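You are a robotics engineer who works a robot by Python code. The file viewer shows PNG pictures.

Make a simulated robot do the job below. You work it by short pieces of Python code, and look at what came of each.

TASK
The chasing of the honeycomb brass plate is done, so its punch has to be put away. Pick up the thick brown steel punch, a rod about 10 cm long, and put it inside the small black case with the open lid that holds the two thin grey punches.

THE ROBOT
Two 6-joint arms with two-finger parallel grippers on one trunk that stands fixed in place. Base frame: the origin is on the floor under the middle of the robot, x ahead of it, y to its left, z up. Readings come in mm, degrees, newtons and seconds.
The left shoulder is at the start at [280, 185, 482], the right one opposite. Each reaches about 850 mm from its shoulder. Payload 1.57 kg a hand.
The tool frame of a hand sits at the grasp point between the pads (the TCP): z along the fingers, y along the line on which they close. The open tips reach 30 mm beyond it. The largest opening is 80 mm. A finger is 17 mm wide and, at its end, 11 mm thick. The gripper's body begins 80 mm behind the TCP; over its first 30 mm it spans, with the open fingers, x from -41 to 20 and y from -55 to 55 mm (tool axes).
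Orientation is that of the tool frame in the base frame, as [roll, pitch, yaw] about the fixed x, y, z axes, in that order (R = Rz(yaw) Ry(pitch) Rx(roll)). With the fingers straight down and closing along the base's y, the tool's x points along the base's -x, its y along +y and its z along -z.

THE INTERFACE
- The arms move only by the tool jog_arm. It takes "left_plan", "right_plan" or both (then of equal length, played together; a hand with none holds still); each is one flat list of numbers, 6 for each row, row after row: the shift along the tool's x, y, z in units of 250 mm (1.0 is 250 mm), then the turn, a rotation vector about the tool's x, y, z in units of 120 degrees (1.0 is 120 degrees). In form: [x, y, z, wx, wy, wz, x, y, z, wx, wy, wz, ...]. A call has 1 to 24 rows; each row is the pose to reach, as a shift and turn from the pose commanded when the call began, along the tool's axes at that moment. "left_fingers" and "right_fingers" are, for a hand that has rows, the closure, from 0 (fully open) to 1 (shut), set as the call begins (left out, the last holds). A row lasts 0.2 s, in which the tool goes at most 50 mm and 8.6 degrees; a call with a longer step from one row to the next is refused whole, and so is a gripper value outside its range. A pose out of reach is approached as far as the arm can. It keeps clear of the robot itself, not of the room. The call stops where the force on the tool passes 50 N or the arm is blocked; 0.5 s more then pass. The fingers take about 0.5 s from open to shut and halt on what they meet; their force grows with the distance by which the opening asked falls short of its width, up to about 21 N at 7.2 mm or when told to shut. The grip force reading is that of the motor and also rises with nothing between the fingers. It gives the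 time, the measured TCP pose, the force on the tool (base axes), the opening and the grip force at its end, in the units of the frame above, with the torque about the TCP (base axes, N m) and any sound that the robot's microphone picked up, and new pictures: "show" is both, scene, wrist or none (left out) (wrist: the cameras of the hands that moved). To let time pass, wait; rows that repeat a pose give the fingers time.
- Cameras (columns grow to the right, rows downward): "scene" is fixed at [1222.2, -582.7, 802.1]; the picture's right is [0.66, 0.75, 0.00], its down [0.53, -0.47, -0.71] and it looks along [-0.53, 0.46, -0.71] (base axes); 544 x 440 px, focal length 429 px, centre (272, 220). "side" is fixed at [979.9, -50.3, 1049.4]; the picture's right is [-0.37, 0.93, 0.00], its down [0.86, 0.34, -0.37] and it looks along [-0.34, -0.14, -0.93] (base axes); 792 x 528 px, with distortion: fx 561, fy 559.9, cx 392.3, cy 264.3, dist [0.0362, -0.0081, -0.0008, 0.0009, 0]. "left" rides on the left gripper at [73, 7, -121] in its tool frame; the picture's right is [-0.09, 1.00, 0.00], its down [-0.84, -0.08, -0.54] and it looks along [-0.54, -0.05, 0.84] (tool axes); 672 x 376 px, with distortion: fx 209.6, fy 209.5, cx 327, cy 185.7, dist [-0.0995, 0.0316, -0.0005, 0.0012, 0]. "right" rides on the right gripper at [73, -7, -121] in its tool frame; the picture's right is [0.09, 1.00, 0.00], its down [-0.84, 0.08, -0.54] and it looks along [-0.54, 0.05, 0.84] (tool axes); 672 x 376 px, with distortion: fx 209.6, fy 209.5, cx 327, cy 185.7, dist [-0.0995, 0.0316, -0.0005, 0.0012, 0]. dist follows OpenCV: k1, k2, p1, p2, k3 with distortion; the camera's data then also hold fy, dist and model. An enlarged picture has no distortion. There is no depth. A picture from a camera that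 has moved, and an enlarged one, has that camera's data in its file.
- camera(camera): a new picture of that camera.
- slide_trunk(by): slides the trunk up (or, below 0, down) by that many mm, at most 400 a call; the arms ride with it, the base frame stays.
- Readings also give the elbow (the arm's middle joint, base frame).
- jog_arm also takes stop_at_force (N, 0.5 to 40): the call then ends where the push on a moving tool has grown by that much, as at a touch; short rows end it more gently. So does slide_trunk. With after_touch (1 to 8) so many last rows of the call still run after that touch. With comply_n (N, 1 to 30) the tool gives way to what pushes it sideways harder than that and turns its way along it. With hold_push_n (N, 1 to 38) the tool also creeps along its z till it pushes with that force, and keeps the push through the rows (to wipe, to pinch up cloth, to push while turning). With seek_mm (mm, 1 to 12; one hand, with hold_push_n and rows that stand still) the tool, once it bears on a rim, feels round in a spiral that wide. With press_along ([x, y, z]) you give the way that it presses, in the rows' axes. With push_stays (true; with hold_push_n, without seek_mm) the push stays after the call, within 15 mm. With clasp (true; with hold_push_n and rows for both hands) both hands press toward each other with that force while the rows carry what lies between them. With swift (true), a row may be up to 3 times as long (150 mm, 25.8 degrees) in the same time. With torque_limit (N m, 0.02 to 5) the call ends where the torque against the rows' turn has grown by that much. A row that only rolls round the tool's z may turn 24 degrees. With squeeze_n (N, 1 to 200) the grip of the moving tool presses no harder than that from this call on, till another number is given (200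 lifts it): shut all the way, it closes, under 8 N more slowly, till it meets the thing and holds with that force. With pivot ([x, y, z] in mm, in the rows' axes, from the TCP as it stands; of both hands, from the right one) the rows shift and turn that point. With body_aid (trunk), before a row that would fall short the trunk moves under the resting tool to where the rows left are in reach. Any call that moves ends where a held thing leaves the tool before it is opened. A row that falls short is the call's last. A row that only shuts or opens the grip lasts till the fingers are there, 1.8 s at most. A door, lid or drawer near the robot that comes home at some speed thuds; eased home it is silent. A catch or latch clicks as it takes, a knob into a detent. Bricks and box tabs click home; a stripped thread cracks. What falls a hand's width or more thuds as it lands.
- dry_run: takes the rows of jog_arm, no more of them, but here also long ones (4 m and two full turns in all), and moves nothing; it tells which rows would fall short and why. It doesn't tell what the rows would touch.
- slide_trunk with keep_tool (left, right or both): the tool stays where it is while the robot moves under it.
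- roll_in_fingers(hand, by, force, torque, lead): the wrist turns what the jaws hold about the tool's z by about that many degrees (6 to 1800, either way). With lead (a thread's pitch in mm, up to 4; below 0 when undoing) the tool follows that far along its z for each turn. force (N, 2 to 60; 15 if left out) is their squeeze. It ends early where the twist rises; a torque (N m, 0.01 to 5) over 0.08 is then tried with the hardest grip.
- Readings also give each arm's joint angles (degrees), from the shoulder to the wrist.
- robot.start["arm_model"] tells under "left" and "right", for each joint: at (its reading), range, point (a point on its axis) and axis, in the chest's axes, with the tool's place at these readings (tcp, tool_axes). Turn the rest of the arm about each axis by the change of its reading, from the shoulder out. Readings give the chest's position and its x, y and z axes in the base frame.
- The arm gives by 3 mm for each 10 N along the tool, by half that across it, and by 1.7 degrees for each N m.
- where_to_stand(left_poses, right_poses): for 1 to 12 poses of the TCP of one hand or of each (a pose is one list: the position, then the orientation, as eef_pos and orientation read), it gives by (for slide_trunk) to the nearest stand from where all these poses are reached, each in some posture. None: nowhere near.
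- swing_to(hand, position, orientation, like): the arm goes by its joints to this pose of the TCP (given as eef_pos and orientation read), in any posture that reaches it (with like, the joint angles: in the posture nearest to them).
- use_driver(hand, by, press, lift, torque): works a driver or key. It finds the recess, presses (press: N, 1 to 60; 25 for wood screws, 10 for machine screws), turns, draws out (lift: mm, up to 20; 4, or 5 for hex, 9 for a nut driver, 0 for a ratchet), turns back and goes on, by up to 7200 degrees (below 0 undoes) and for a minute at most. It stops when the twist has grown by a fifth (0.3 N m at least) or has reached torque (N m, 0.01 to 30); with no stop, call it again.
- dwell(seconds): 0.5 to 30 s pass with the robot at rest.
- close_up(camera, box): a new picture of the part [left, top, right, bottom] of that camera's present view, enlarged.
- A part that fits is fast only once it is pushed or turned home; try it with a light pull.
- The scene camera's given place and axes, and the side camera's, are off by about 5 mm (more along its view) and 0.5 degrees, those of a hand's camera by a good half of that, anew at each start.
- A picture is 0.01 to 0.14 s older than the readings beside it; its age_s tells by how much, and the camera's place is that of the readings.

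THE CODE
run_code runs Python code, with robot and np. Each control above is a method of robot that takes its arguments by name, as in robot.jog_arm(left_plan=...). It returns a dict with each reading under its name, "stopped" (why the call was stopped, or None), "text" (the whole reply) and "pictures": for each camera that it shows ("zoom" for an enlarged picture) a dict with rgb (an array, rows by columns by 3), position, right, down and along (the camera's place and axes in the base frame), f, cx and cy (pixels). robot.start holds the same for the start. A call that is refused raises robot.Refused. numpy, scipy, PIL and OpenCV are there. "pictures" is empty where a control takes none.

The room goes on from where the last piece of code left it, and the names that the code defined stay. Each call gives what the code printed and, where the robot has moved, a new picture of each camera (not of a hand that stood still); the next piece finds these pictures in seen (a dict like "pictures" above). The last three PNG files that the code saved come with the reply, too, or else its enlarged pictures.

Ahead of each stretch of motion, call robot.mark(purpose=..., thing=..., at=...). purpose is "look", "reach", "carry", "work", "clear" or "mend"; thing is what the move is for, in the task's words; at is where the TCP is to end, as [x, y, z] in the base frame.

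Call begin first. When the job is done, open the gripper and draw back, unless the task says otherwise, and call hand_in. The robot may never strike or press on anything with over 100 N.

Request:
begin()

```text
The code runs in /workdir/runs/start0.
t: 0.0
left_eef_pos: [591.1, 69.4, 405.4]
left_orientation: [179.8, 0.0, -180.0]
left_contact_force: [0.3, 0.4, 0.5]
left_torque: [-0.03, 0.0, -0.02]
left_finger_gap: 80.5
left_grip_force: 0.0
left_joint angles: [-20.3, 9.9, 0.0, 122.4, -0.1, 47.7, 20.4]
left_elbow: [367.7, 152.4, 800.3]
right_eef_pos: [512.5, -353.4, 435.5]
right_orientation: [179.9, 0.0, -180.0]
right_contact_force: [0.8, 1.2, -1.2]
right_torque: [-0.01, -0.02, -0.02]
right_finger_gap: 80.0
right_grip_force: 0.0
right_joint angles: [36.0, 0.0, 0.0, 127.9, 0.0, 52.2, -36.0]
right_elbow: [309.2, -207.3, 810.4]
trunk travel left (down, up): [-77.0, 913.0]
chest position: [279.3, -0.3, 482.1]
chest axes: [[1.0, -0.0002, -0.0001], [0.0002, 1.0, 0.0], [0.0001, 0.0, 1.0]]
at 0 s; pictures: scene, right, left, side
```

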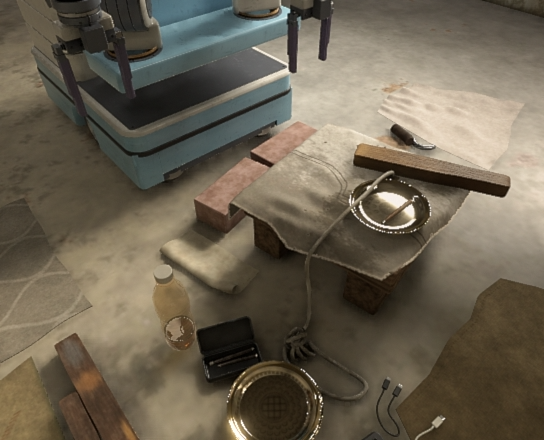

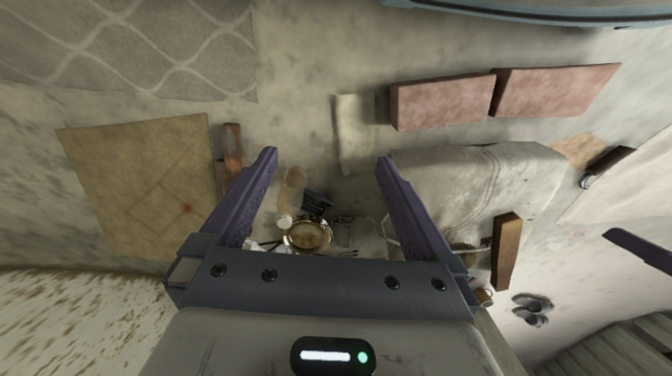

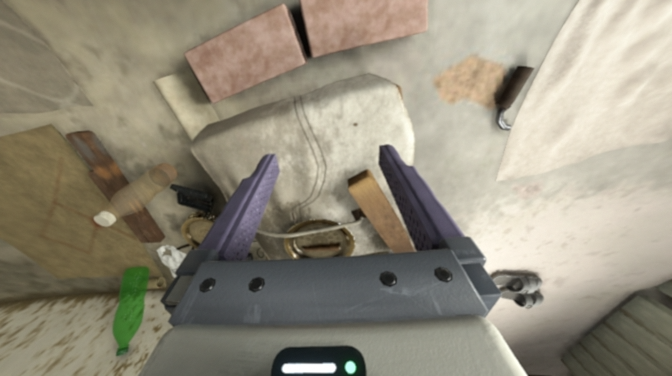

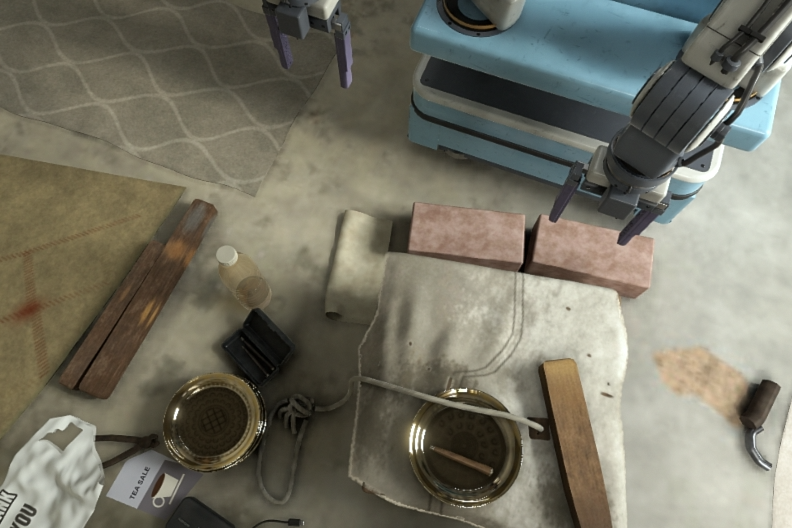

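```python
from PIL import Image
import json
def save(p,name,s=1):
    im=Image.fromarray(p['rgb'])
    if s!=1: im=im.resize((im.width*s,im.height*s),Image.LANCZOS)
    im.save(name)
Z={}
for n,c,b in [('a','side',[400,380,540,510]),('b','side',[200,285,320,405]),('c','scene',[340,165,440,245]),('d','scene',[180,300,280,400])]:
    r=robot.close_up(camera=c,box=b)
    Z[n]=r['pictures']['zoom']
    print(n,{k:(v if k!='rgb' else v.shape) for k,v in Z[n].items()})
save(Z['a'],'a.png');save(Z['b'],'b.png');save(Z['c'],'c.png')
print(robot.start['arm_model'])
print(robot.start.keys())
```

```text
a {'position': array([ 979.9,  -50.3, 1049.4]), 'right': array([-0.3704,  0.9289,  0.    ]), 'down': array([ 0.8636,  0.3443, -0.3683]), 'along': array([-0.3421, -0.1364, -0.9297]), 'f': 2272.4, 'cx': 82.7, 'cy': -467.9, 'age_s': 0.048, 'rgb': (524, 792, 3)}
b {'position': array([ 979.9,  -50.3, 1049.4]), 'right': array([-0.3704,  0.9289,  0.    ]), 'down': array([ 0.8636,  0.3443, -0.3683]), 'along': array([-0.3421, -0.1364, -0.9297]), 'f': 2449.9, 'cx': 972.0, 'cy': -90.7, 'age_s': 0.048, 'rgb': (524, 792, 3)}
c {'position': array([1222.2, -582.7,  802.1]), 'right': array([0.6577, 0.7533, 0.    ]), 'down': array([ 0.5335, -0.4658, -0.706 ]), 'along': array([-0.5318,  0.4643, -0.7083]), 'f': 2334.7, 'cx': -369.9, 'cy': 301.6, 'age_s': 0.102, 'rgb': (440, 544, 3)}
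d {'position': array([1222.2, -582.7,  802.1]), 'right': array([0.6577, 0.7533, 0.    ]), 'down': array([ 0.5335, -0.4658, -0.706 ]), 'along': array([-0.5318,  0.4643, -0.7083]), 'f': 1888.3, 'cx': 456.8, 'cy': -352.0, 'age_s': 0.102, 'rgb': (440, 544, 3)}
{'left': {'at': [-20.34, 9.9, 0.0, 122.4, -0.08, 47.72, 20.38], 'range': [[-112.0, 112.0], [-18.0, 155.0], [0.0, 0.0], [2.0, 147.0], [-164.0, 164.0], [-115.0, 115.0], [-172.0, 172.0]], 'point': [[0.0, 185.0, -99.9], [0.0, 185.0, 0.1], [15.8, 179.1, 97.2], [85.7, 153.2, 317.7], [172.8, 121.0, 281.2], [310.2, 70.0, 147.9], [310.2, 70.1, 77.9]], 'axis': [[-0.0001, 0.0, 1.0], [0.3476, 0.9376, 0.0], [0.0, 0.0, 0.0], [0.3476, 0.9376, 0.0], [-0.6936, 0.2571, 0.6729], [0.3484, 0.9373, 0.001], [-0.0002, -0.001, 1.0]], 'slides': [False, False, False, False, False, False, False], 'tcp': [310.2, 70.2, -77.1], 'tool_axes': [[-1.0, 0.0003, -0.0002], [0.0003, 1.0, 0.001], [0.0002, 0.001, -1.0]]}, 'right': {'at': [36.01, -0.03, 0.0, 127.87, -0.01, 52.16, -36.0], 'range': [[-112.0, 112.0], [-18.0, 155.0], [0.0, 0.0], [2.0, 147.0], [-164.0, 164.0], [-115.0, 115.0], [-172.0, 172.0]], 'point': [[0.0, -185.0, -99.9], [0.0, -185.0, 0.1], [-0.1, -185.0, 98.7], [28.5, -205.7, 328.7], [105.7, -261.8, 299.6], [232.3, -353.9, 178.0], [232.3, -353.9, 108.0]], 'axis': [[0.0001, 0.0, -1.0], [0.588, 0.8089, 0.0], [0.0, 0.0, 0.0], [0.588, 0.8089, 0.0], [0.6388, -0.4644, -0.6134], [0.5879, 0.8089, -0.0001], [0.0, -0.0001, -1.0]], 'slides': [False, False, False, False, False, False, False], 'tcp': [232.3, -353.9, -47.0], 'tool_axes': [[-1.0, 0.0002, 0.0], [0.0002, 1.0, -0.0001], [0.0, -0.0001, -1.0]]}}
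dict_keys(['stopped', 'text', 't', 'left_eef_pos', 'left_orientation', 'left_contact_force', 'left_torque', 'left_finger_gap', 'left_grip_force', 'left_joint angles', 'left_elbow', 'right_eef_pos', 'right_orientation', 'right_contact_force', 'right_torque', 'right_finger_gap', 'right_grip_force', 'right_joint angles', 'right_elbow', 'trunk travel left (down, up)', 'chest position', 'chest axes', 'pictures', 'arm_model'])
at 0 s; pictures: a.png, b.png, c.png
```

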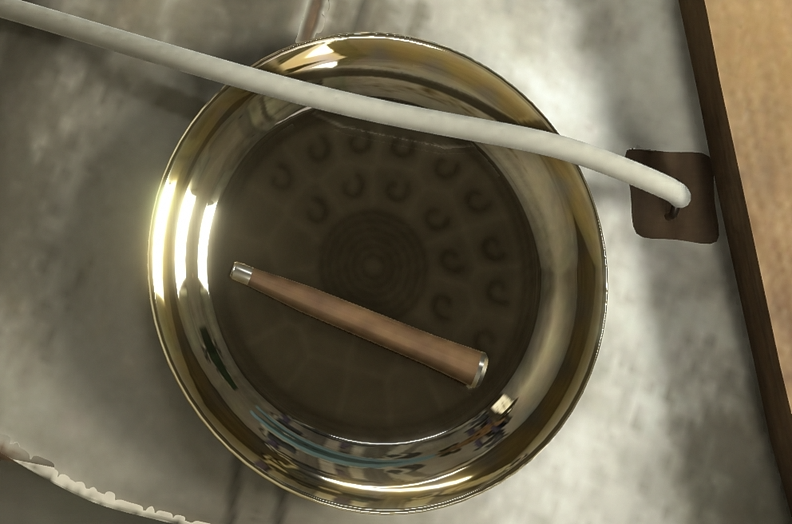

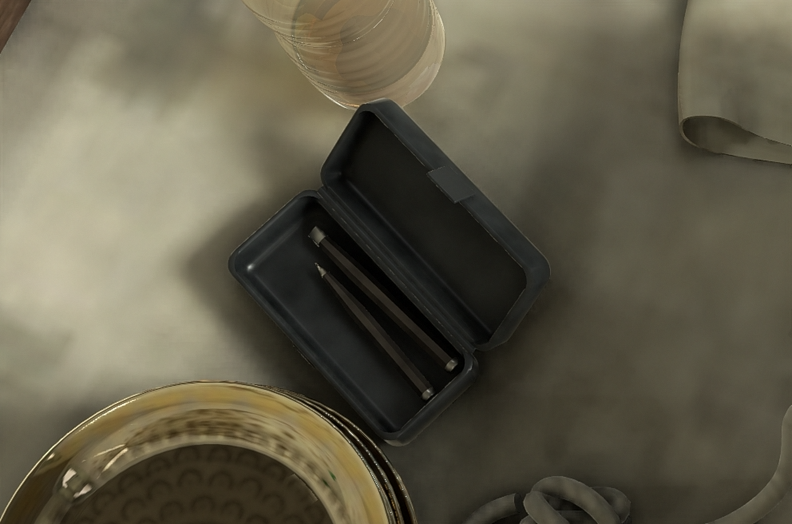

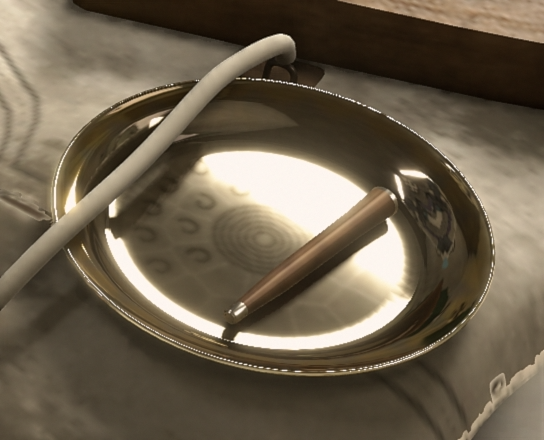

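```python
def gam(p,g=0.55):
    return {'rgb':(255*(p['rgb']/255.)**g).astype(np.uint8)}
Z['e']=robot.close_up(camera='scene',box=[185,308,275,390])['pictures']['zoom']
Z['f']=robot.close_up(camera='side',box=[210,300,310,392])['pictures']['zoom']
Z['g']=robot.close_up(camera='scene',box=[130,250,350,440])['pictures']['zoom']
save(gam(Z['e']),'e.png',2);save(gam(Z['f']),'f.png',2);save(gam(Z['g'],.8),'g.png',2)
def ray(p,u,v):
    d=np.array(p['along'])+np.array(p['right'])*(u-p['cx'])/p['f']+np.array(p['down'])*(v-p['cy'])/p['f']
    return np.array(p['position'],float),d/np.linalg.norm(d)
def tri(*rs):
    A=np.zeros((3,3));b=np.zeros(3)
    for o,d in rs:
        M=np.eye(3)-np.outer(d,d);A+=M;b+=M@o
    x=np.linalg.solve(A,b)
    return x.round(1),[round(np.linalg.norm(np.cross(x-o,d)),1) for o,d in rs]
def onz(r,z):
    o,d=r;return (o+d*(z-o[2])/d[2]).round(1)
print(tri(ray(Z['a'],233,270),ray(Z['c'],229,319)))
print(tri(ray(Z['a'],483,371),ray(Z['c'],387,198)))
print('hook',tri(ray(Z['a'],684,196),ray(Z['c'],287,47)))
```

```text
(array([910.7, -19.2, 186.6]), [np.float64(1.8), np.float64(1.8)])
(array([910.8,  75.1, 190.5]), [np.float64(2.4), np.float64(2.4)])
hook (array([825.6, 125.2, 186.8]), [np.float64(2.1), np.float64(2.1)])
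at 0 s; pictures: e.png, f.png, g.png
```

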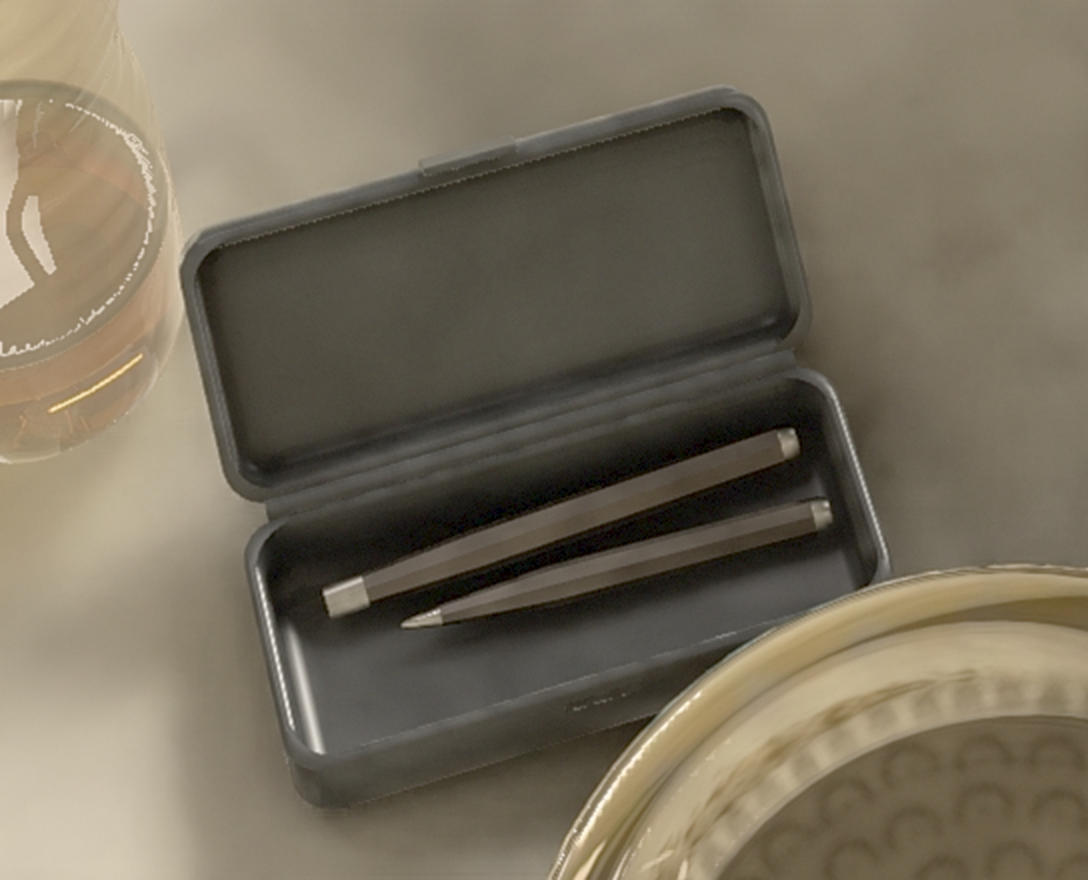

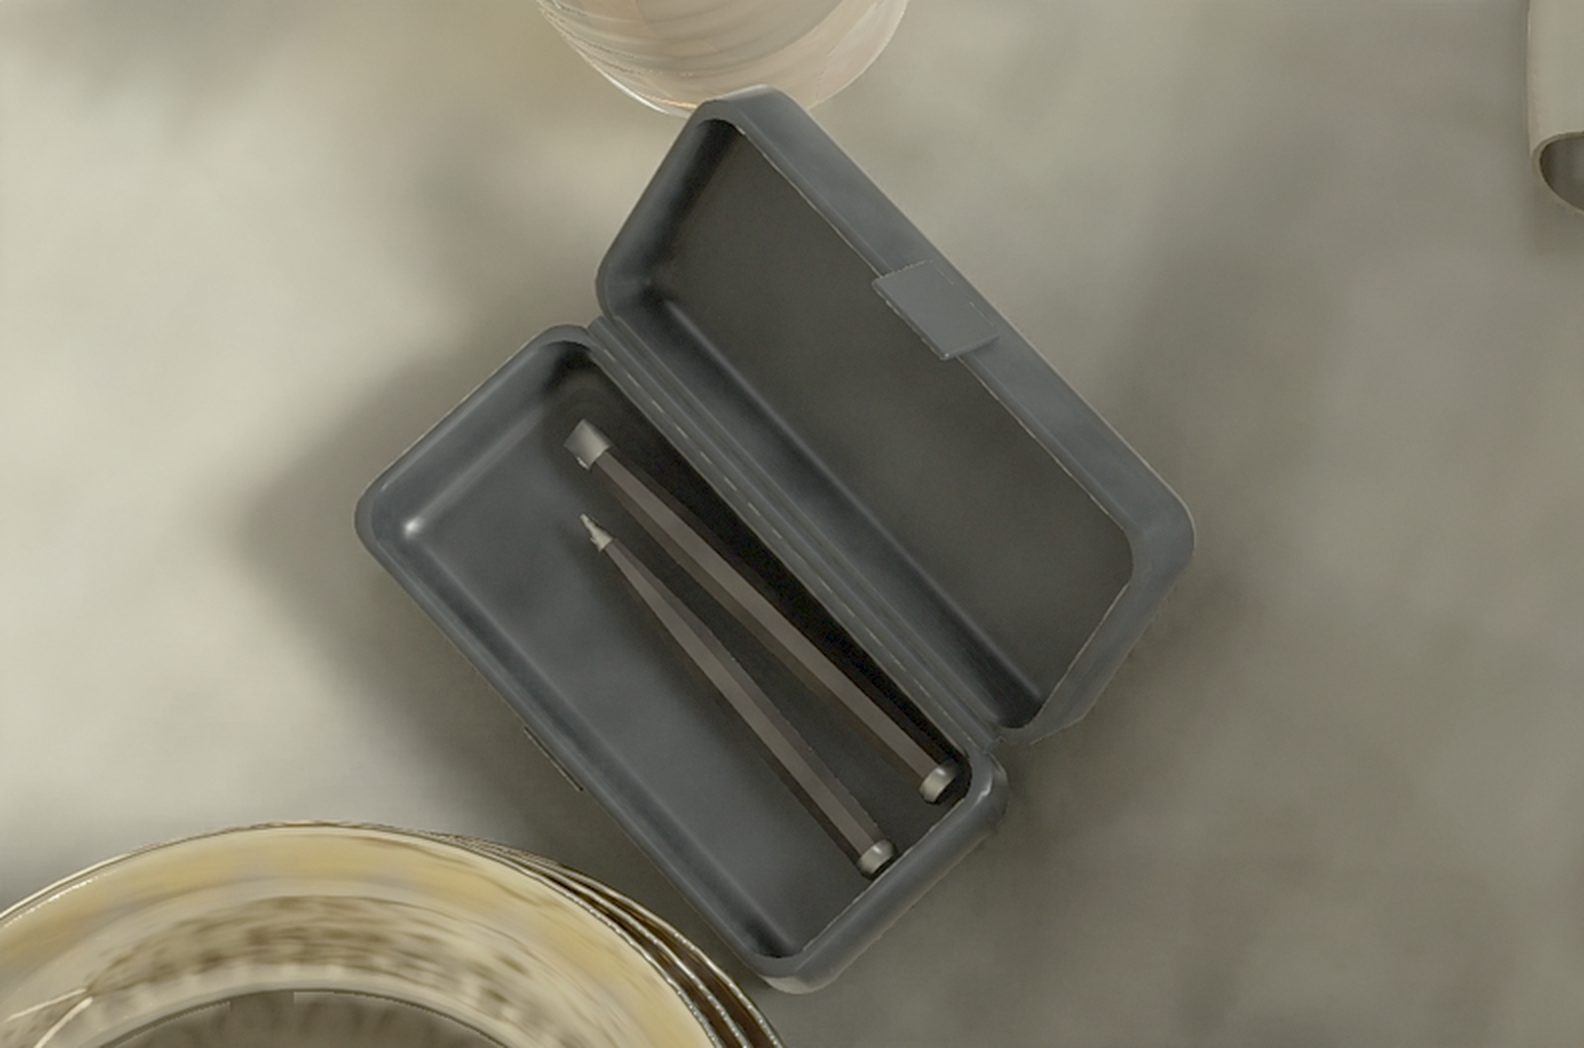

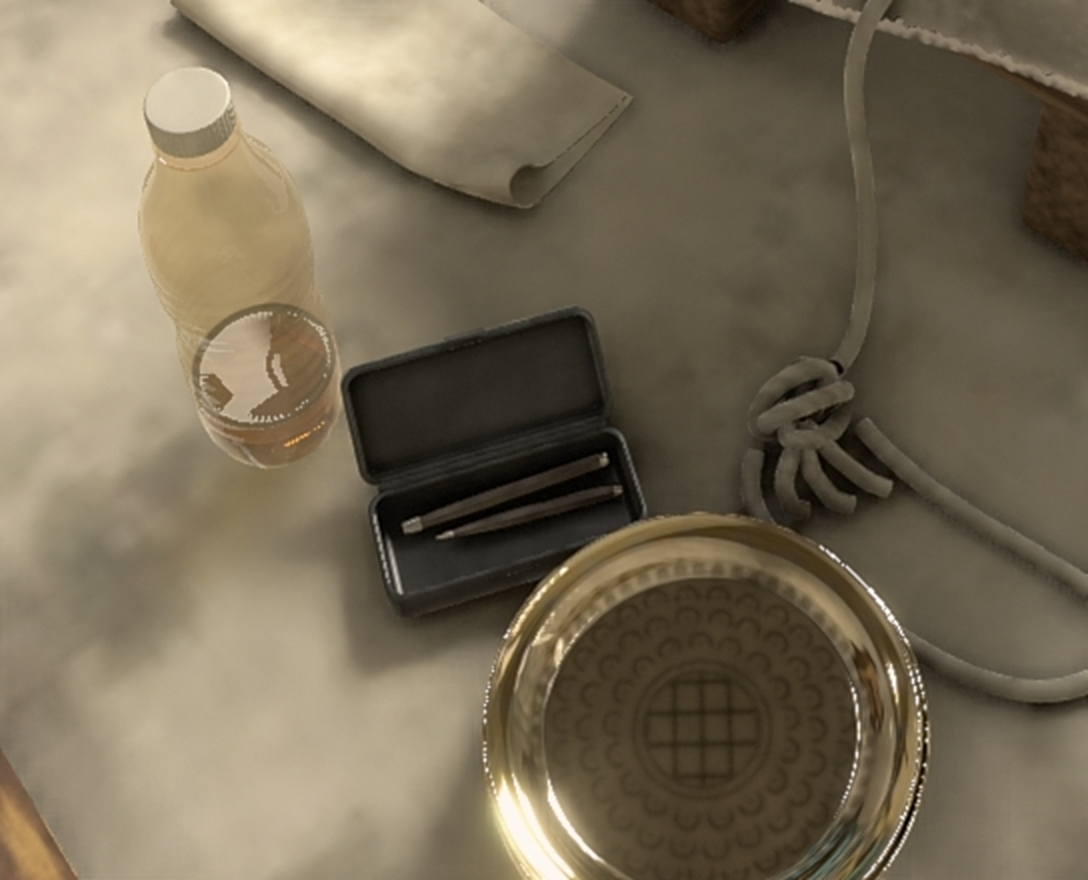

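```python
def E(u,v): return ray(Z['e'],u/2,v/2)
def F(u,v): return ray(Z['f'],u/2,v/2)
for n,e,f in [('p1tip',(325,603),(577,432)),('p1head',(795,442),(943,790)),('p2tip',(402,626),(583,516)),('p2head',(829,513),(880,865)),
 ('latchL',(421,165),(875,283)),('latchR',(514,141),(946,359)),('rimFL',(297,757),(362,517)),('rimBL',(255,535),(567,330)),('rimBR',(825,377),(990,775)),('lidTL',(195,250),(712,108)),('lidTR',(752,100),(1145,555)),('catch',(600,702),(553,760))]:
    print(n,tri(E(*e),F(*f)))
Z['h']=robot.close_up(camera='side',box=[140,225,340,490])['pictures']['zoom']
save(gam(Z['h'],.8),'h.png',2)
print({k:v for k,v in Z['h'].items() if k!='rgb'})
```

```text
p1tip (array([ 842.1, -415.2,    1.7]), [np.float64(0.6), np.float64(0.6)])
p1head (array([ 874.4, -330.6,    3.8]), [np.float64(1.4), np.float64(1.4)])
p2tip (array([ 854.9, -407.3,    1.9]), [np.float64(1.0), np.float64(1.0)])
p2head (array([ 889.3, -334.8,    3.2]), [np.float64(1.5), np.float64(1.5)])
latchL (array([ 809.5, -363.4,   55.7]), [np.float64(0.4), np.float64(0.4)])
latchR (array([ 816.5, -347.3,   55.4]), [np.float64(0.4), np.float64(0.4)])
rimFL (array([ 869. , -437.7,   13.7]), [np.float64(0.2), np.float64(0.2)])
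rimBL (array([ 829.1, -420. ,   15. ]), [np.float64(0.8), np.float64(0.8)])
rimBR (array([ 871.2, -321.4,   13.6]), [np.float64(2.3), np.float64(2.3)])
lidTL (array([ 792.1, -403.2,   48.4]), [np.float64(0.9), np.float64(0.9)])
lidTR (array([ 833.1, -305.8,   46.5]), [np.float64(1.5), np.float64(1.5)])
catch (array([ 893.6, -390.7,    9.6]), [np.float64(0.8), np.float64(0.8)])
{'position': array([ 979.9,  -50.3, 1049.4]), 'right': array([-0.3704,  0.9289,  0.    ]), 'down': array([ 0.8636,  0.3443, -0.3683]), 'along': array([-0.3421, -0.1364, -0.9297]), 'f': 1111.2, 'cx': 695.9, 'cy': 77.8, 'age_s': 0.048}
at 0 s; pictures: h.png
```

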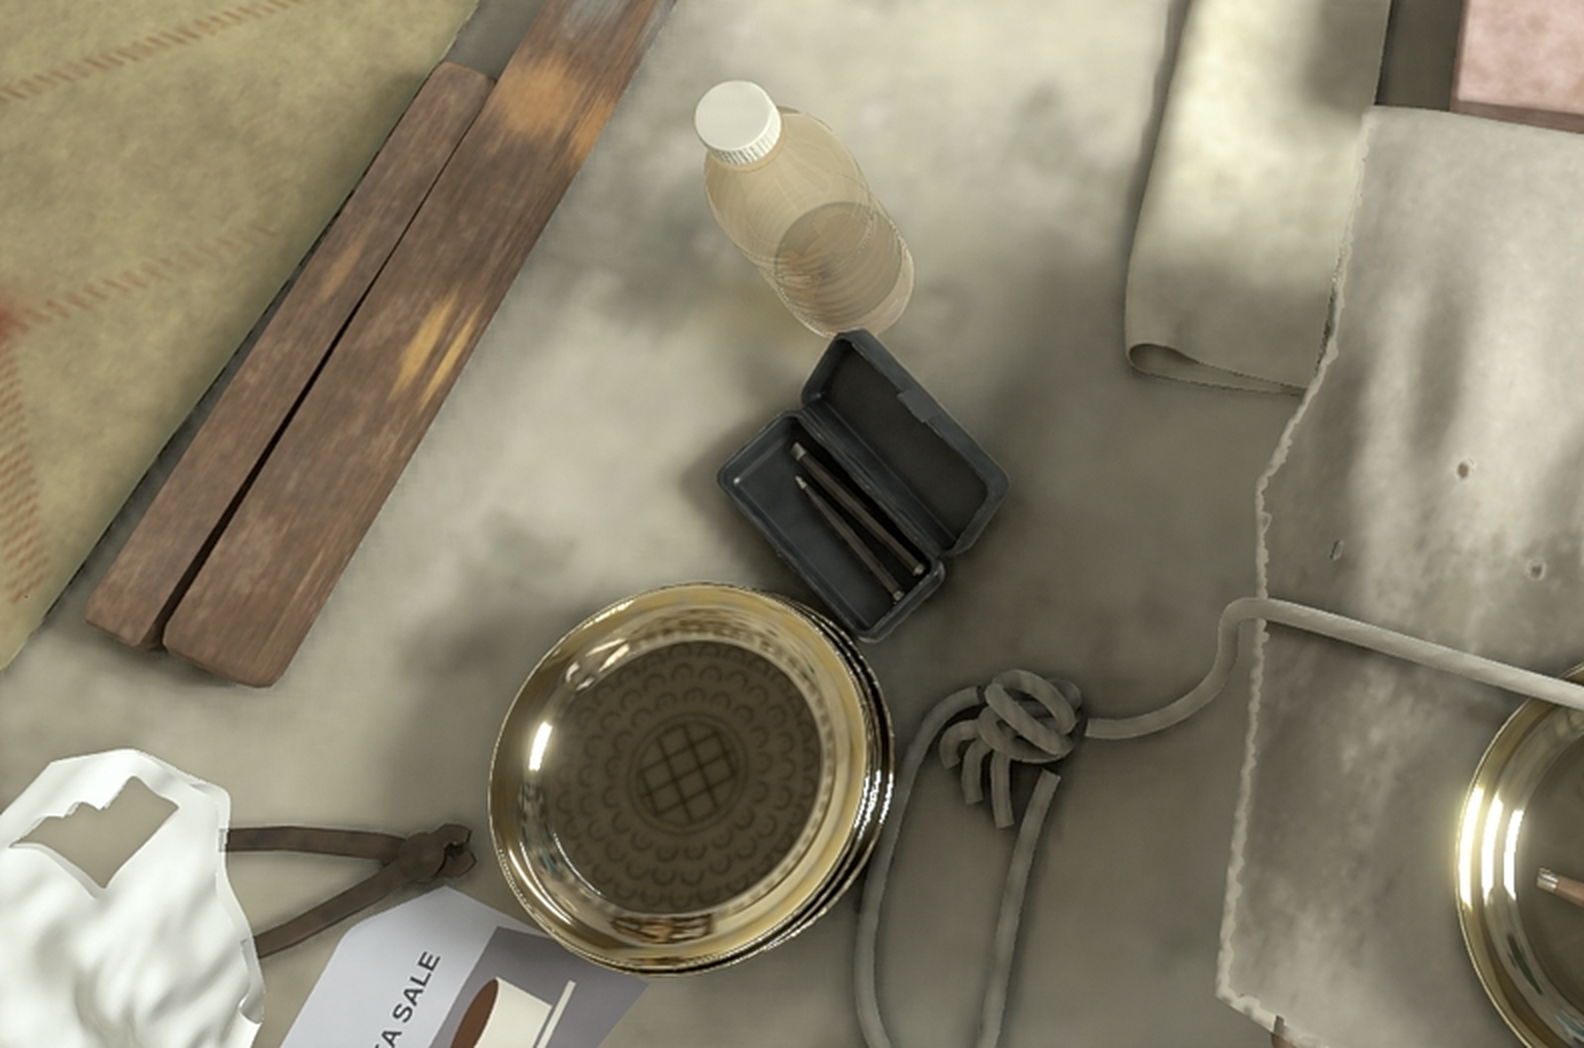

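```python
from scipy.optimize import least_squares
from scipy.spatial.transform import Rotation as Rot, Slerp
def G(u,v): return ray(Z['g'],u/2,v/2)
def H(u,v): return ray(Z['h'],u/2,v/2)
print('cap',tri(G(187,100),H(734,116)))
def fitc(rays,x0):
    def f(x):
        return [np.linalg.norm((o+d*(x[2]-o[2])/d[2])[:2]-x[:2])-x[3] for o,d in rays]
    s=least_squares(f,x0);return s.x.round(1),np.abs(s.fun).max().round(1)
print('stack',fitc([G(690,514),G(484,730),G(540,585),G(850,565),G(920,730),H(700,583),H(490,795),H(560,640),H(680,966),H(550,925),H(876,760)],[980,-420,60,85]))
A=lambda u,v:ray(Z['a'],u,v);C=lambda u,v:ray(Z['c'],u,v)
print('dish',fitc([A(370,33),A(148,255),A(607,285),A(385,513),A(200,410),C(52,205),C(240,78),C(494,255),C(320,375),C(130,315)],[880,30,200,85]))
print('dishfloor',fitc([A(225,270),A(542,280),A(385,442),C(240,152),C(418,265),C(300,350),C(105,235)],[880,30,180,60]))
print('rope', onz(A(390,112),205), onz(A(250,80),205),onz(A(550,145),205))
for z in (215,):
    print(robot.where_to_stand(right_poses=[[911,30,z,180,0,-90],[911,30,z+100,180,0,-90],[880,-385,35,180,0,-113]])['text'])
    print(robot.where_to_stand(right_poses=[[911,30,z,180,0,90],[911,30,z+100,180,0,90],[880,-385,35,180,0,67]])['text'])
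for n,c,b in [('l','left',[270,195,380,270]),('r','right',[265,160,365,255])]:
    Z[n]=robot.close_up(camera=c,box=b)['pictures']['zoom'];save(gam(Z[n],.7),n+'.png',2)
    print({k:v for k,v in Z[n].items() if k!='rgb'})
```

```text
cap (array([ 758. , -424.2,  222.3]), [np.float64(0.2), np.float64(0.2)])
stack (array([ 995. , -380.7,   37.6,   82.9]), np.float64(2.1))
dish (array([890.4,  28.4, 195.1,  81.9]), np.float64(2.5))
dishfloor (array([889.3,  32.2, 174.9,  57.7]), np.float64(2.5))
rope [838.2  13.3 205. ] [846.3 -37.9 205. ] [827.8  70.7 205. ]
by: None
by: None
{'position': array([517.1,  77.5, 525.4]), 'right': array([0.0907, 0.9959, 0.0021]), 'down': array([ 0.8365, -0.0774,  0.5424]), 'along': array([ 0.5403, -0.0474, -0.8401]), 'f': 1025.7, 'cx': 346.5, 'cy': -45.6, 'age_s': 0.048}
{'position': array([ 438.6, -361.1,  555.4]), 'right': array([-9.090e-02,  9.959e-01,  2.000e-04]), 'down': array([0.8357, 0.0761, 0.5438]), 'along': array([ 0.5416,  0.0495, -0.8393]), 'f': 817.5, 'cx': 384.3, 'cy': 101.2, 'age_s': 0.049}
at 0 s; pictures: scene, side, l.png, r.png
```

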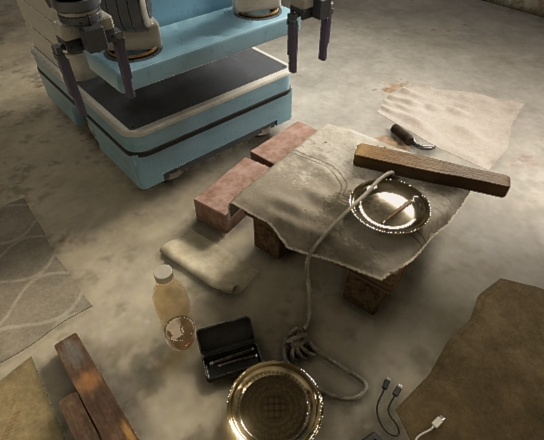

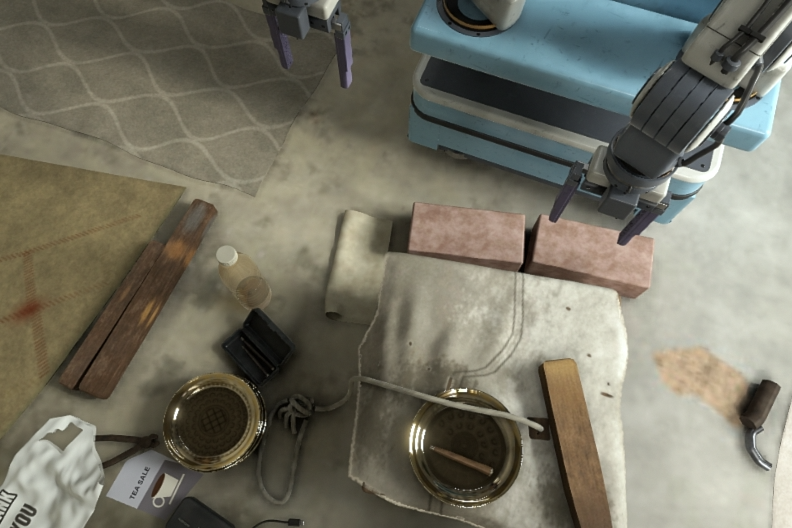

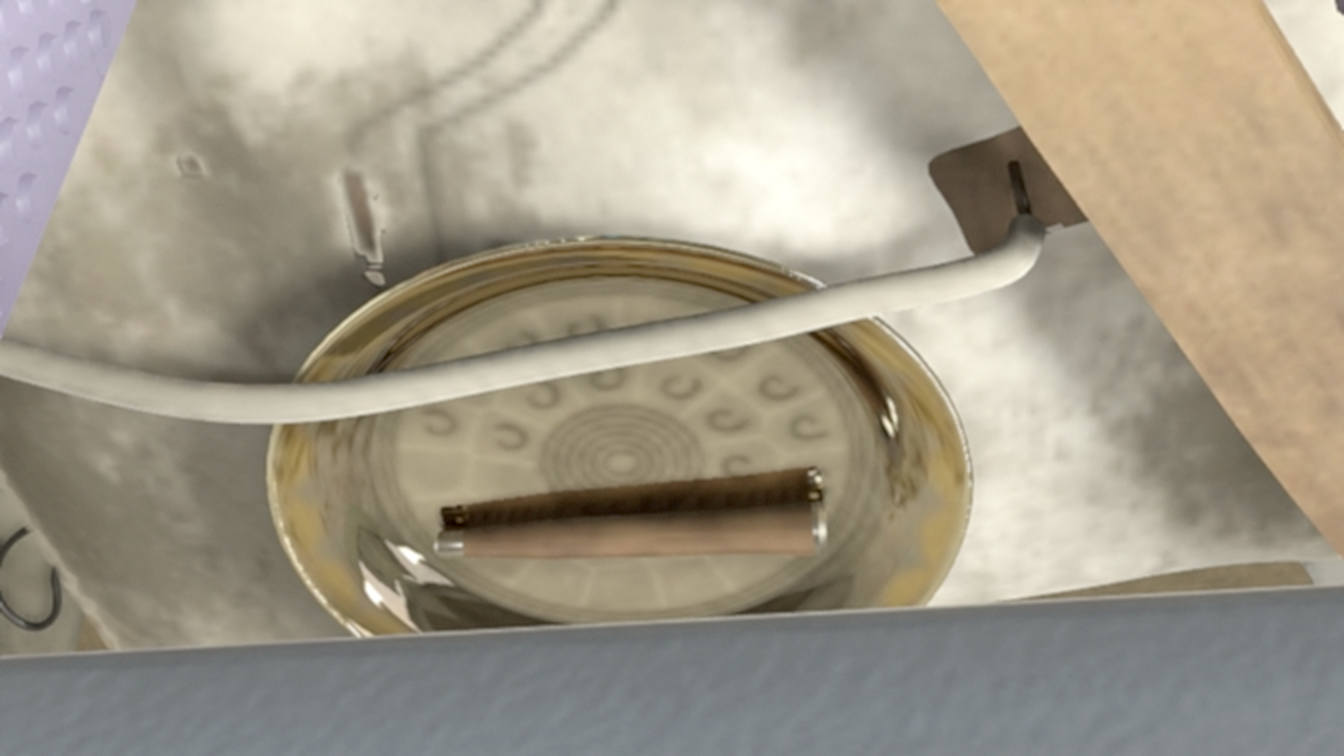

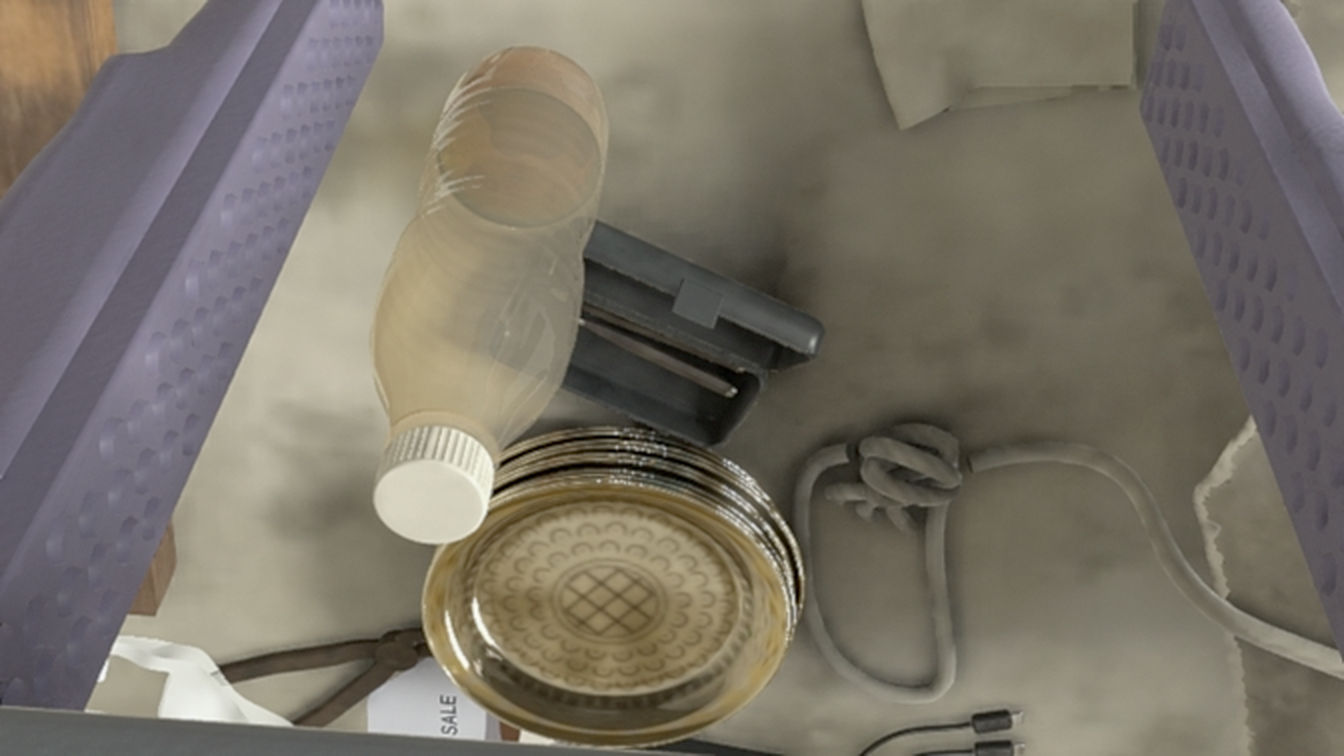

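```python
for n,c,b in [('f1','scene',[275,10,345,80]),('f2','side',[260,10,370,95]),('f3','scene',[50,35,150,125]),('f4','side',[540,160,680,255])]:
    Z[n]=robot.close_up(camera=c,box=b)['pictures']['zoom']
for n in ('f1','f2','f4'): save(gam(Z[n],.6),n+'.png',2)
def frame(yaw,theta,phi):
    # tool x along yaw direction; theta: tip leans away from the robot (about rod axis), phi: tip leans along rod axis
    a=np.array([np.cos(np.radians(yaw)),np.sin(np.radians(yaw)),0]);
    R0=np.column_stack([a,np.cross([0,0,-1],a),[0,0,-1]])
    s=1 if a[1]>0 else -1
    return R0@Rot.from_euler('x',-s*theta,degrees=True).as_matrix()@Rot.from_euler('y',s*phi,degrees=True).as_matrix()
def rpy(R): return Rot.from_matrix(R).as_euler('xyz',degrees=True)
def pose(p,R): return [float(x) for x in list(p)+list(rpy(R))]
print(frame(90,10,15).round(2))
for phi in (0,8,15,25):
    out=[]
    for th in (4,6,8,10,12,14,16,18):
        R=frame(90,th,phi);p=np.array([911,33,186])-24*R[:,2]
        out.append((th,robot.where_to_stand(right_poses=[pose(p,R)])['by']))
    print('pick',phi,out)
for phi in (-15,0,8,15):
    out=[]
    for th in (4,6,8,10,12,14,16,18):
        R=frame(67,th,phi);p=np.array([876,-378,16])-24*R[:,2]
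        out.append((th,robot.where_to_stand(right_poses=[pose(p,R)])['by']))
    print('place',phi,out)
```

```text
[[-0.04  0.98  0.17]
 [ 0.97 -0.    0.26]
 [ 0.25  0.17 -0.95]]
pick 0 [(4, None), (6, None), (8, None), (10, None), (12, None), (14, None), (16, None), (18, None)]
pick 8 [(4, None), (6, None), (8, None), (10, None), (12, None), (14, None), (16, None), (18, 0.0)]
pick 15 [(4, None), (6, None), (8, None), (10, None), (12, None), (14, None), (16, 0.0), (18, 0.0)]
pick 25 [(4, None), (6, None), (8, None), (10, None), (12, None), (14, 0.0), (16, 0.0), (18, 0.0)]
place -15 [(4, None), (6, None), (8, None), (10, None), (12, None), (14, None), (16, None), (18, None)]
place 0 [(4, None), (6, None), (8, None), (10, None), (12, None), (14, None), (16, None), (18, None)]
place 8 [(4, None), (6, None), (8, None), (10, None), (12, None), (14, None), (16, None), (18, None)]
place 15 [(4, None), (6, None), (8, None), (10, None), (12, None), (14, None), (16, None), (18, None)]
at 0 s; pictures: scene, side, f1.png, f2.png, f4.png
```

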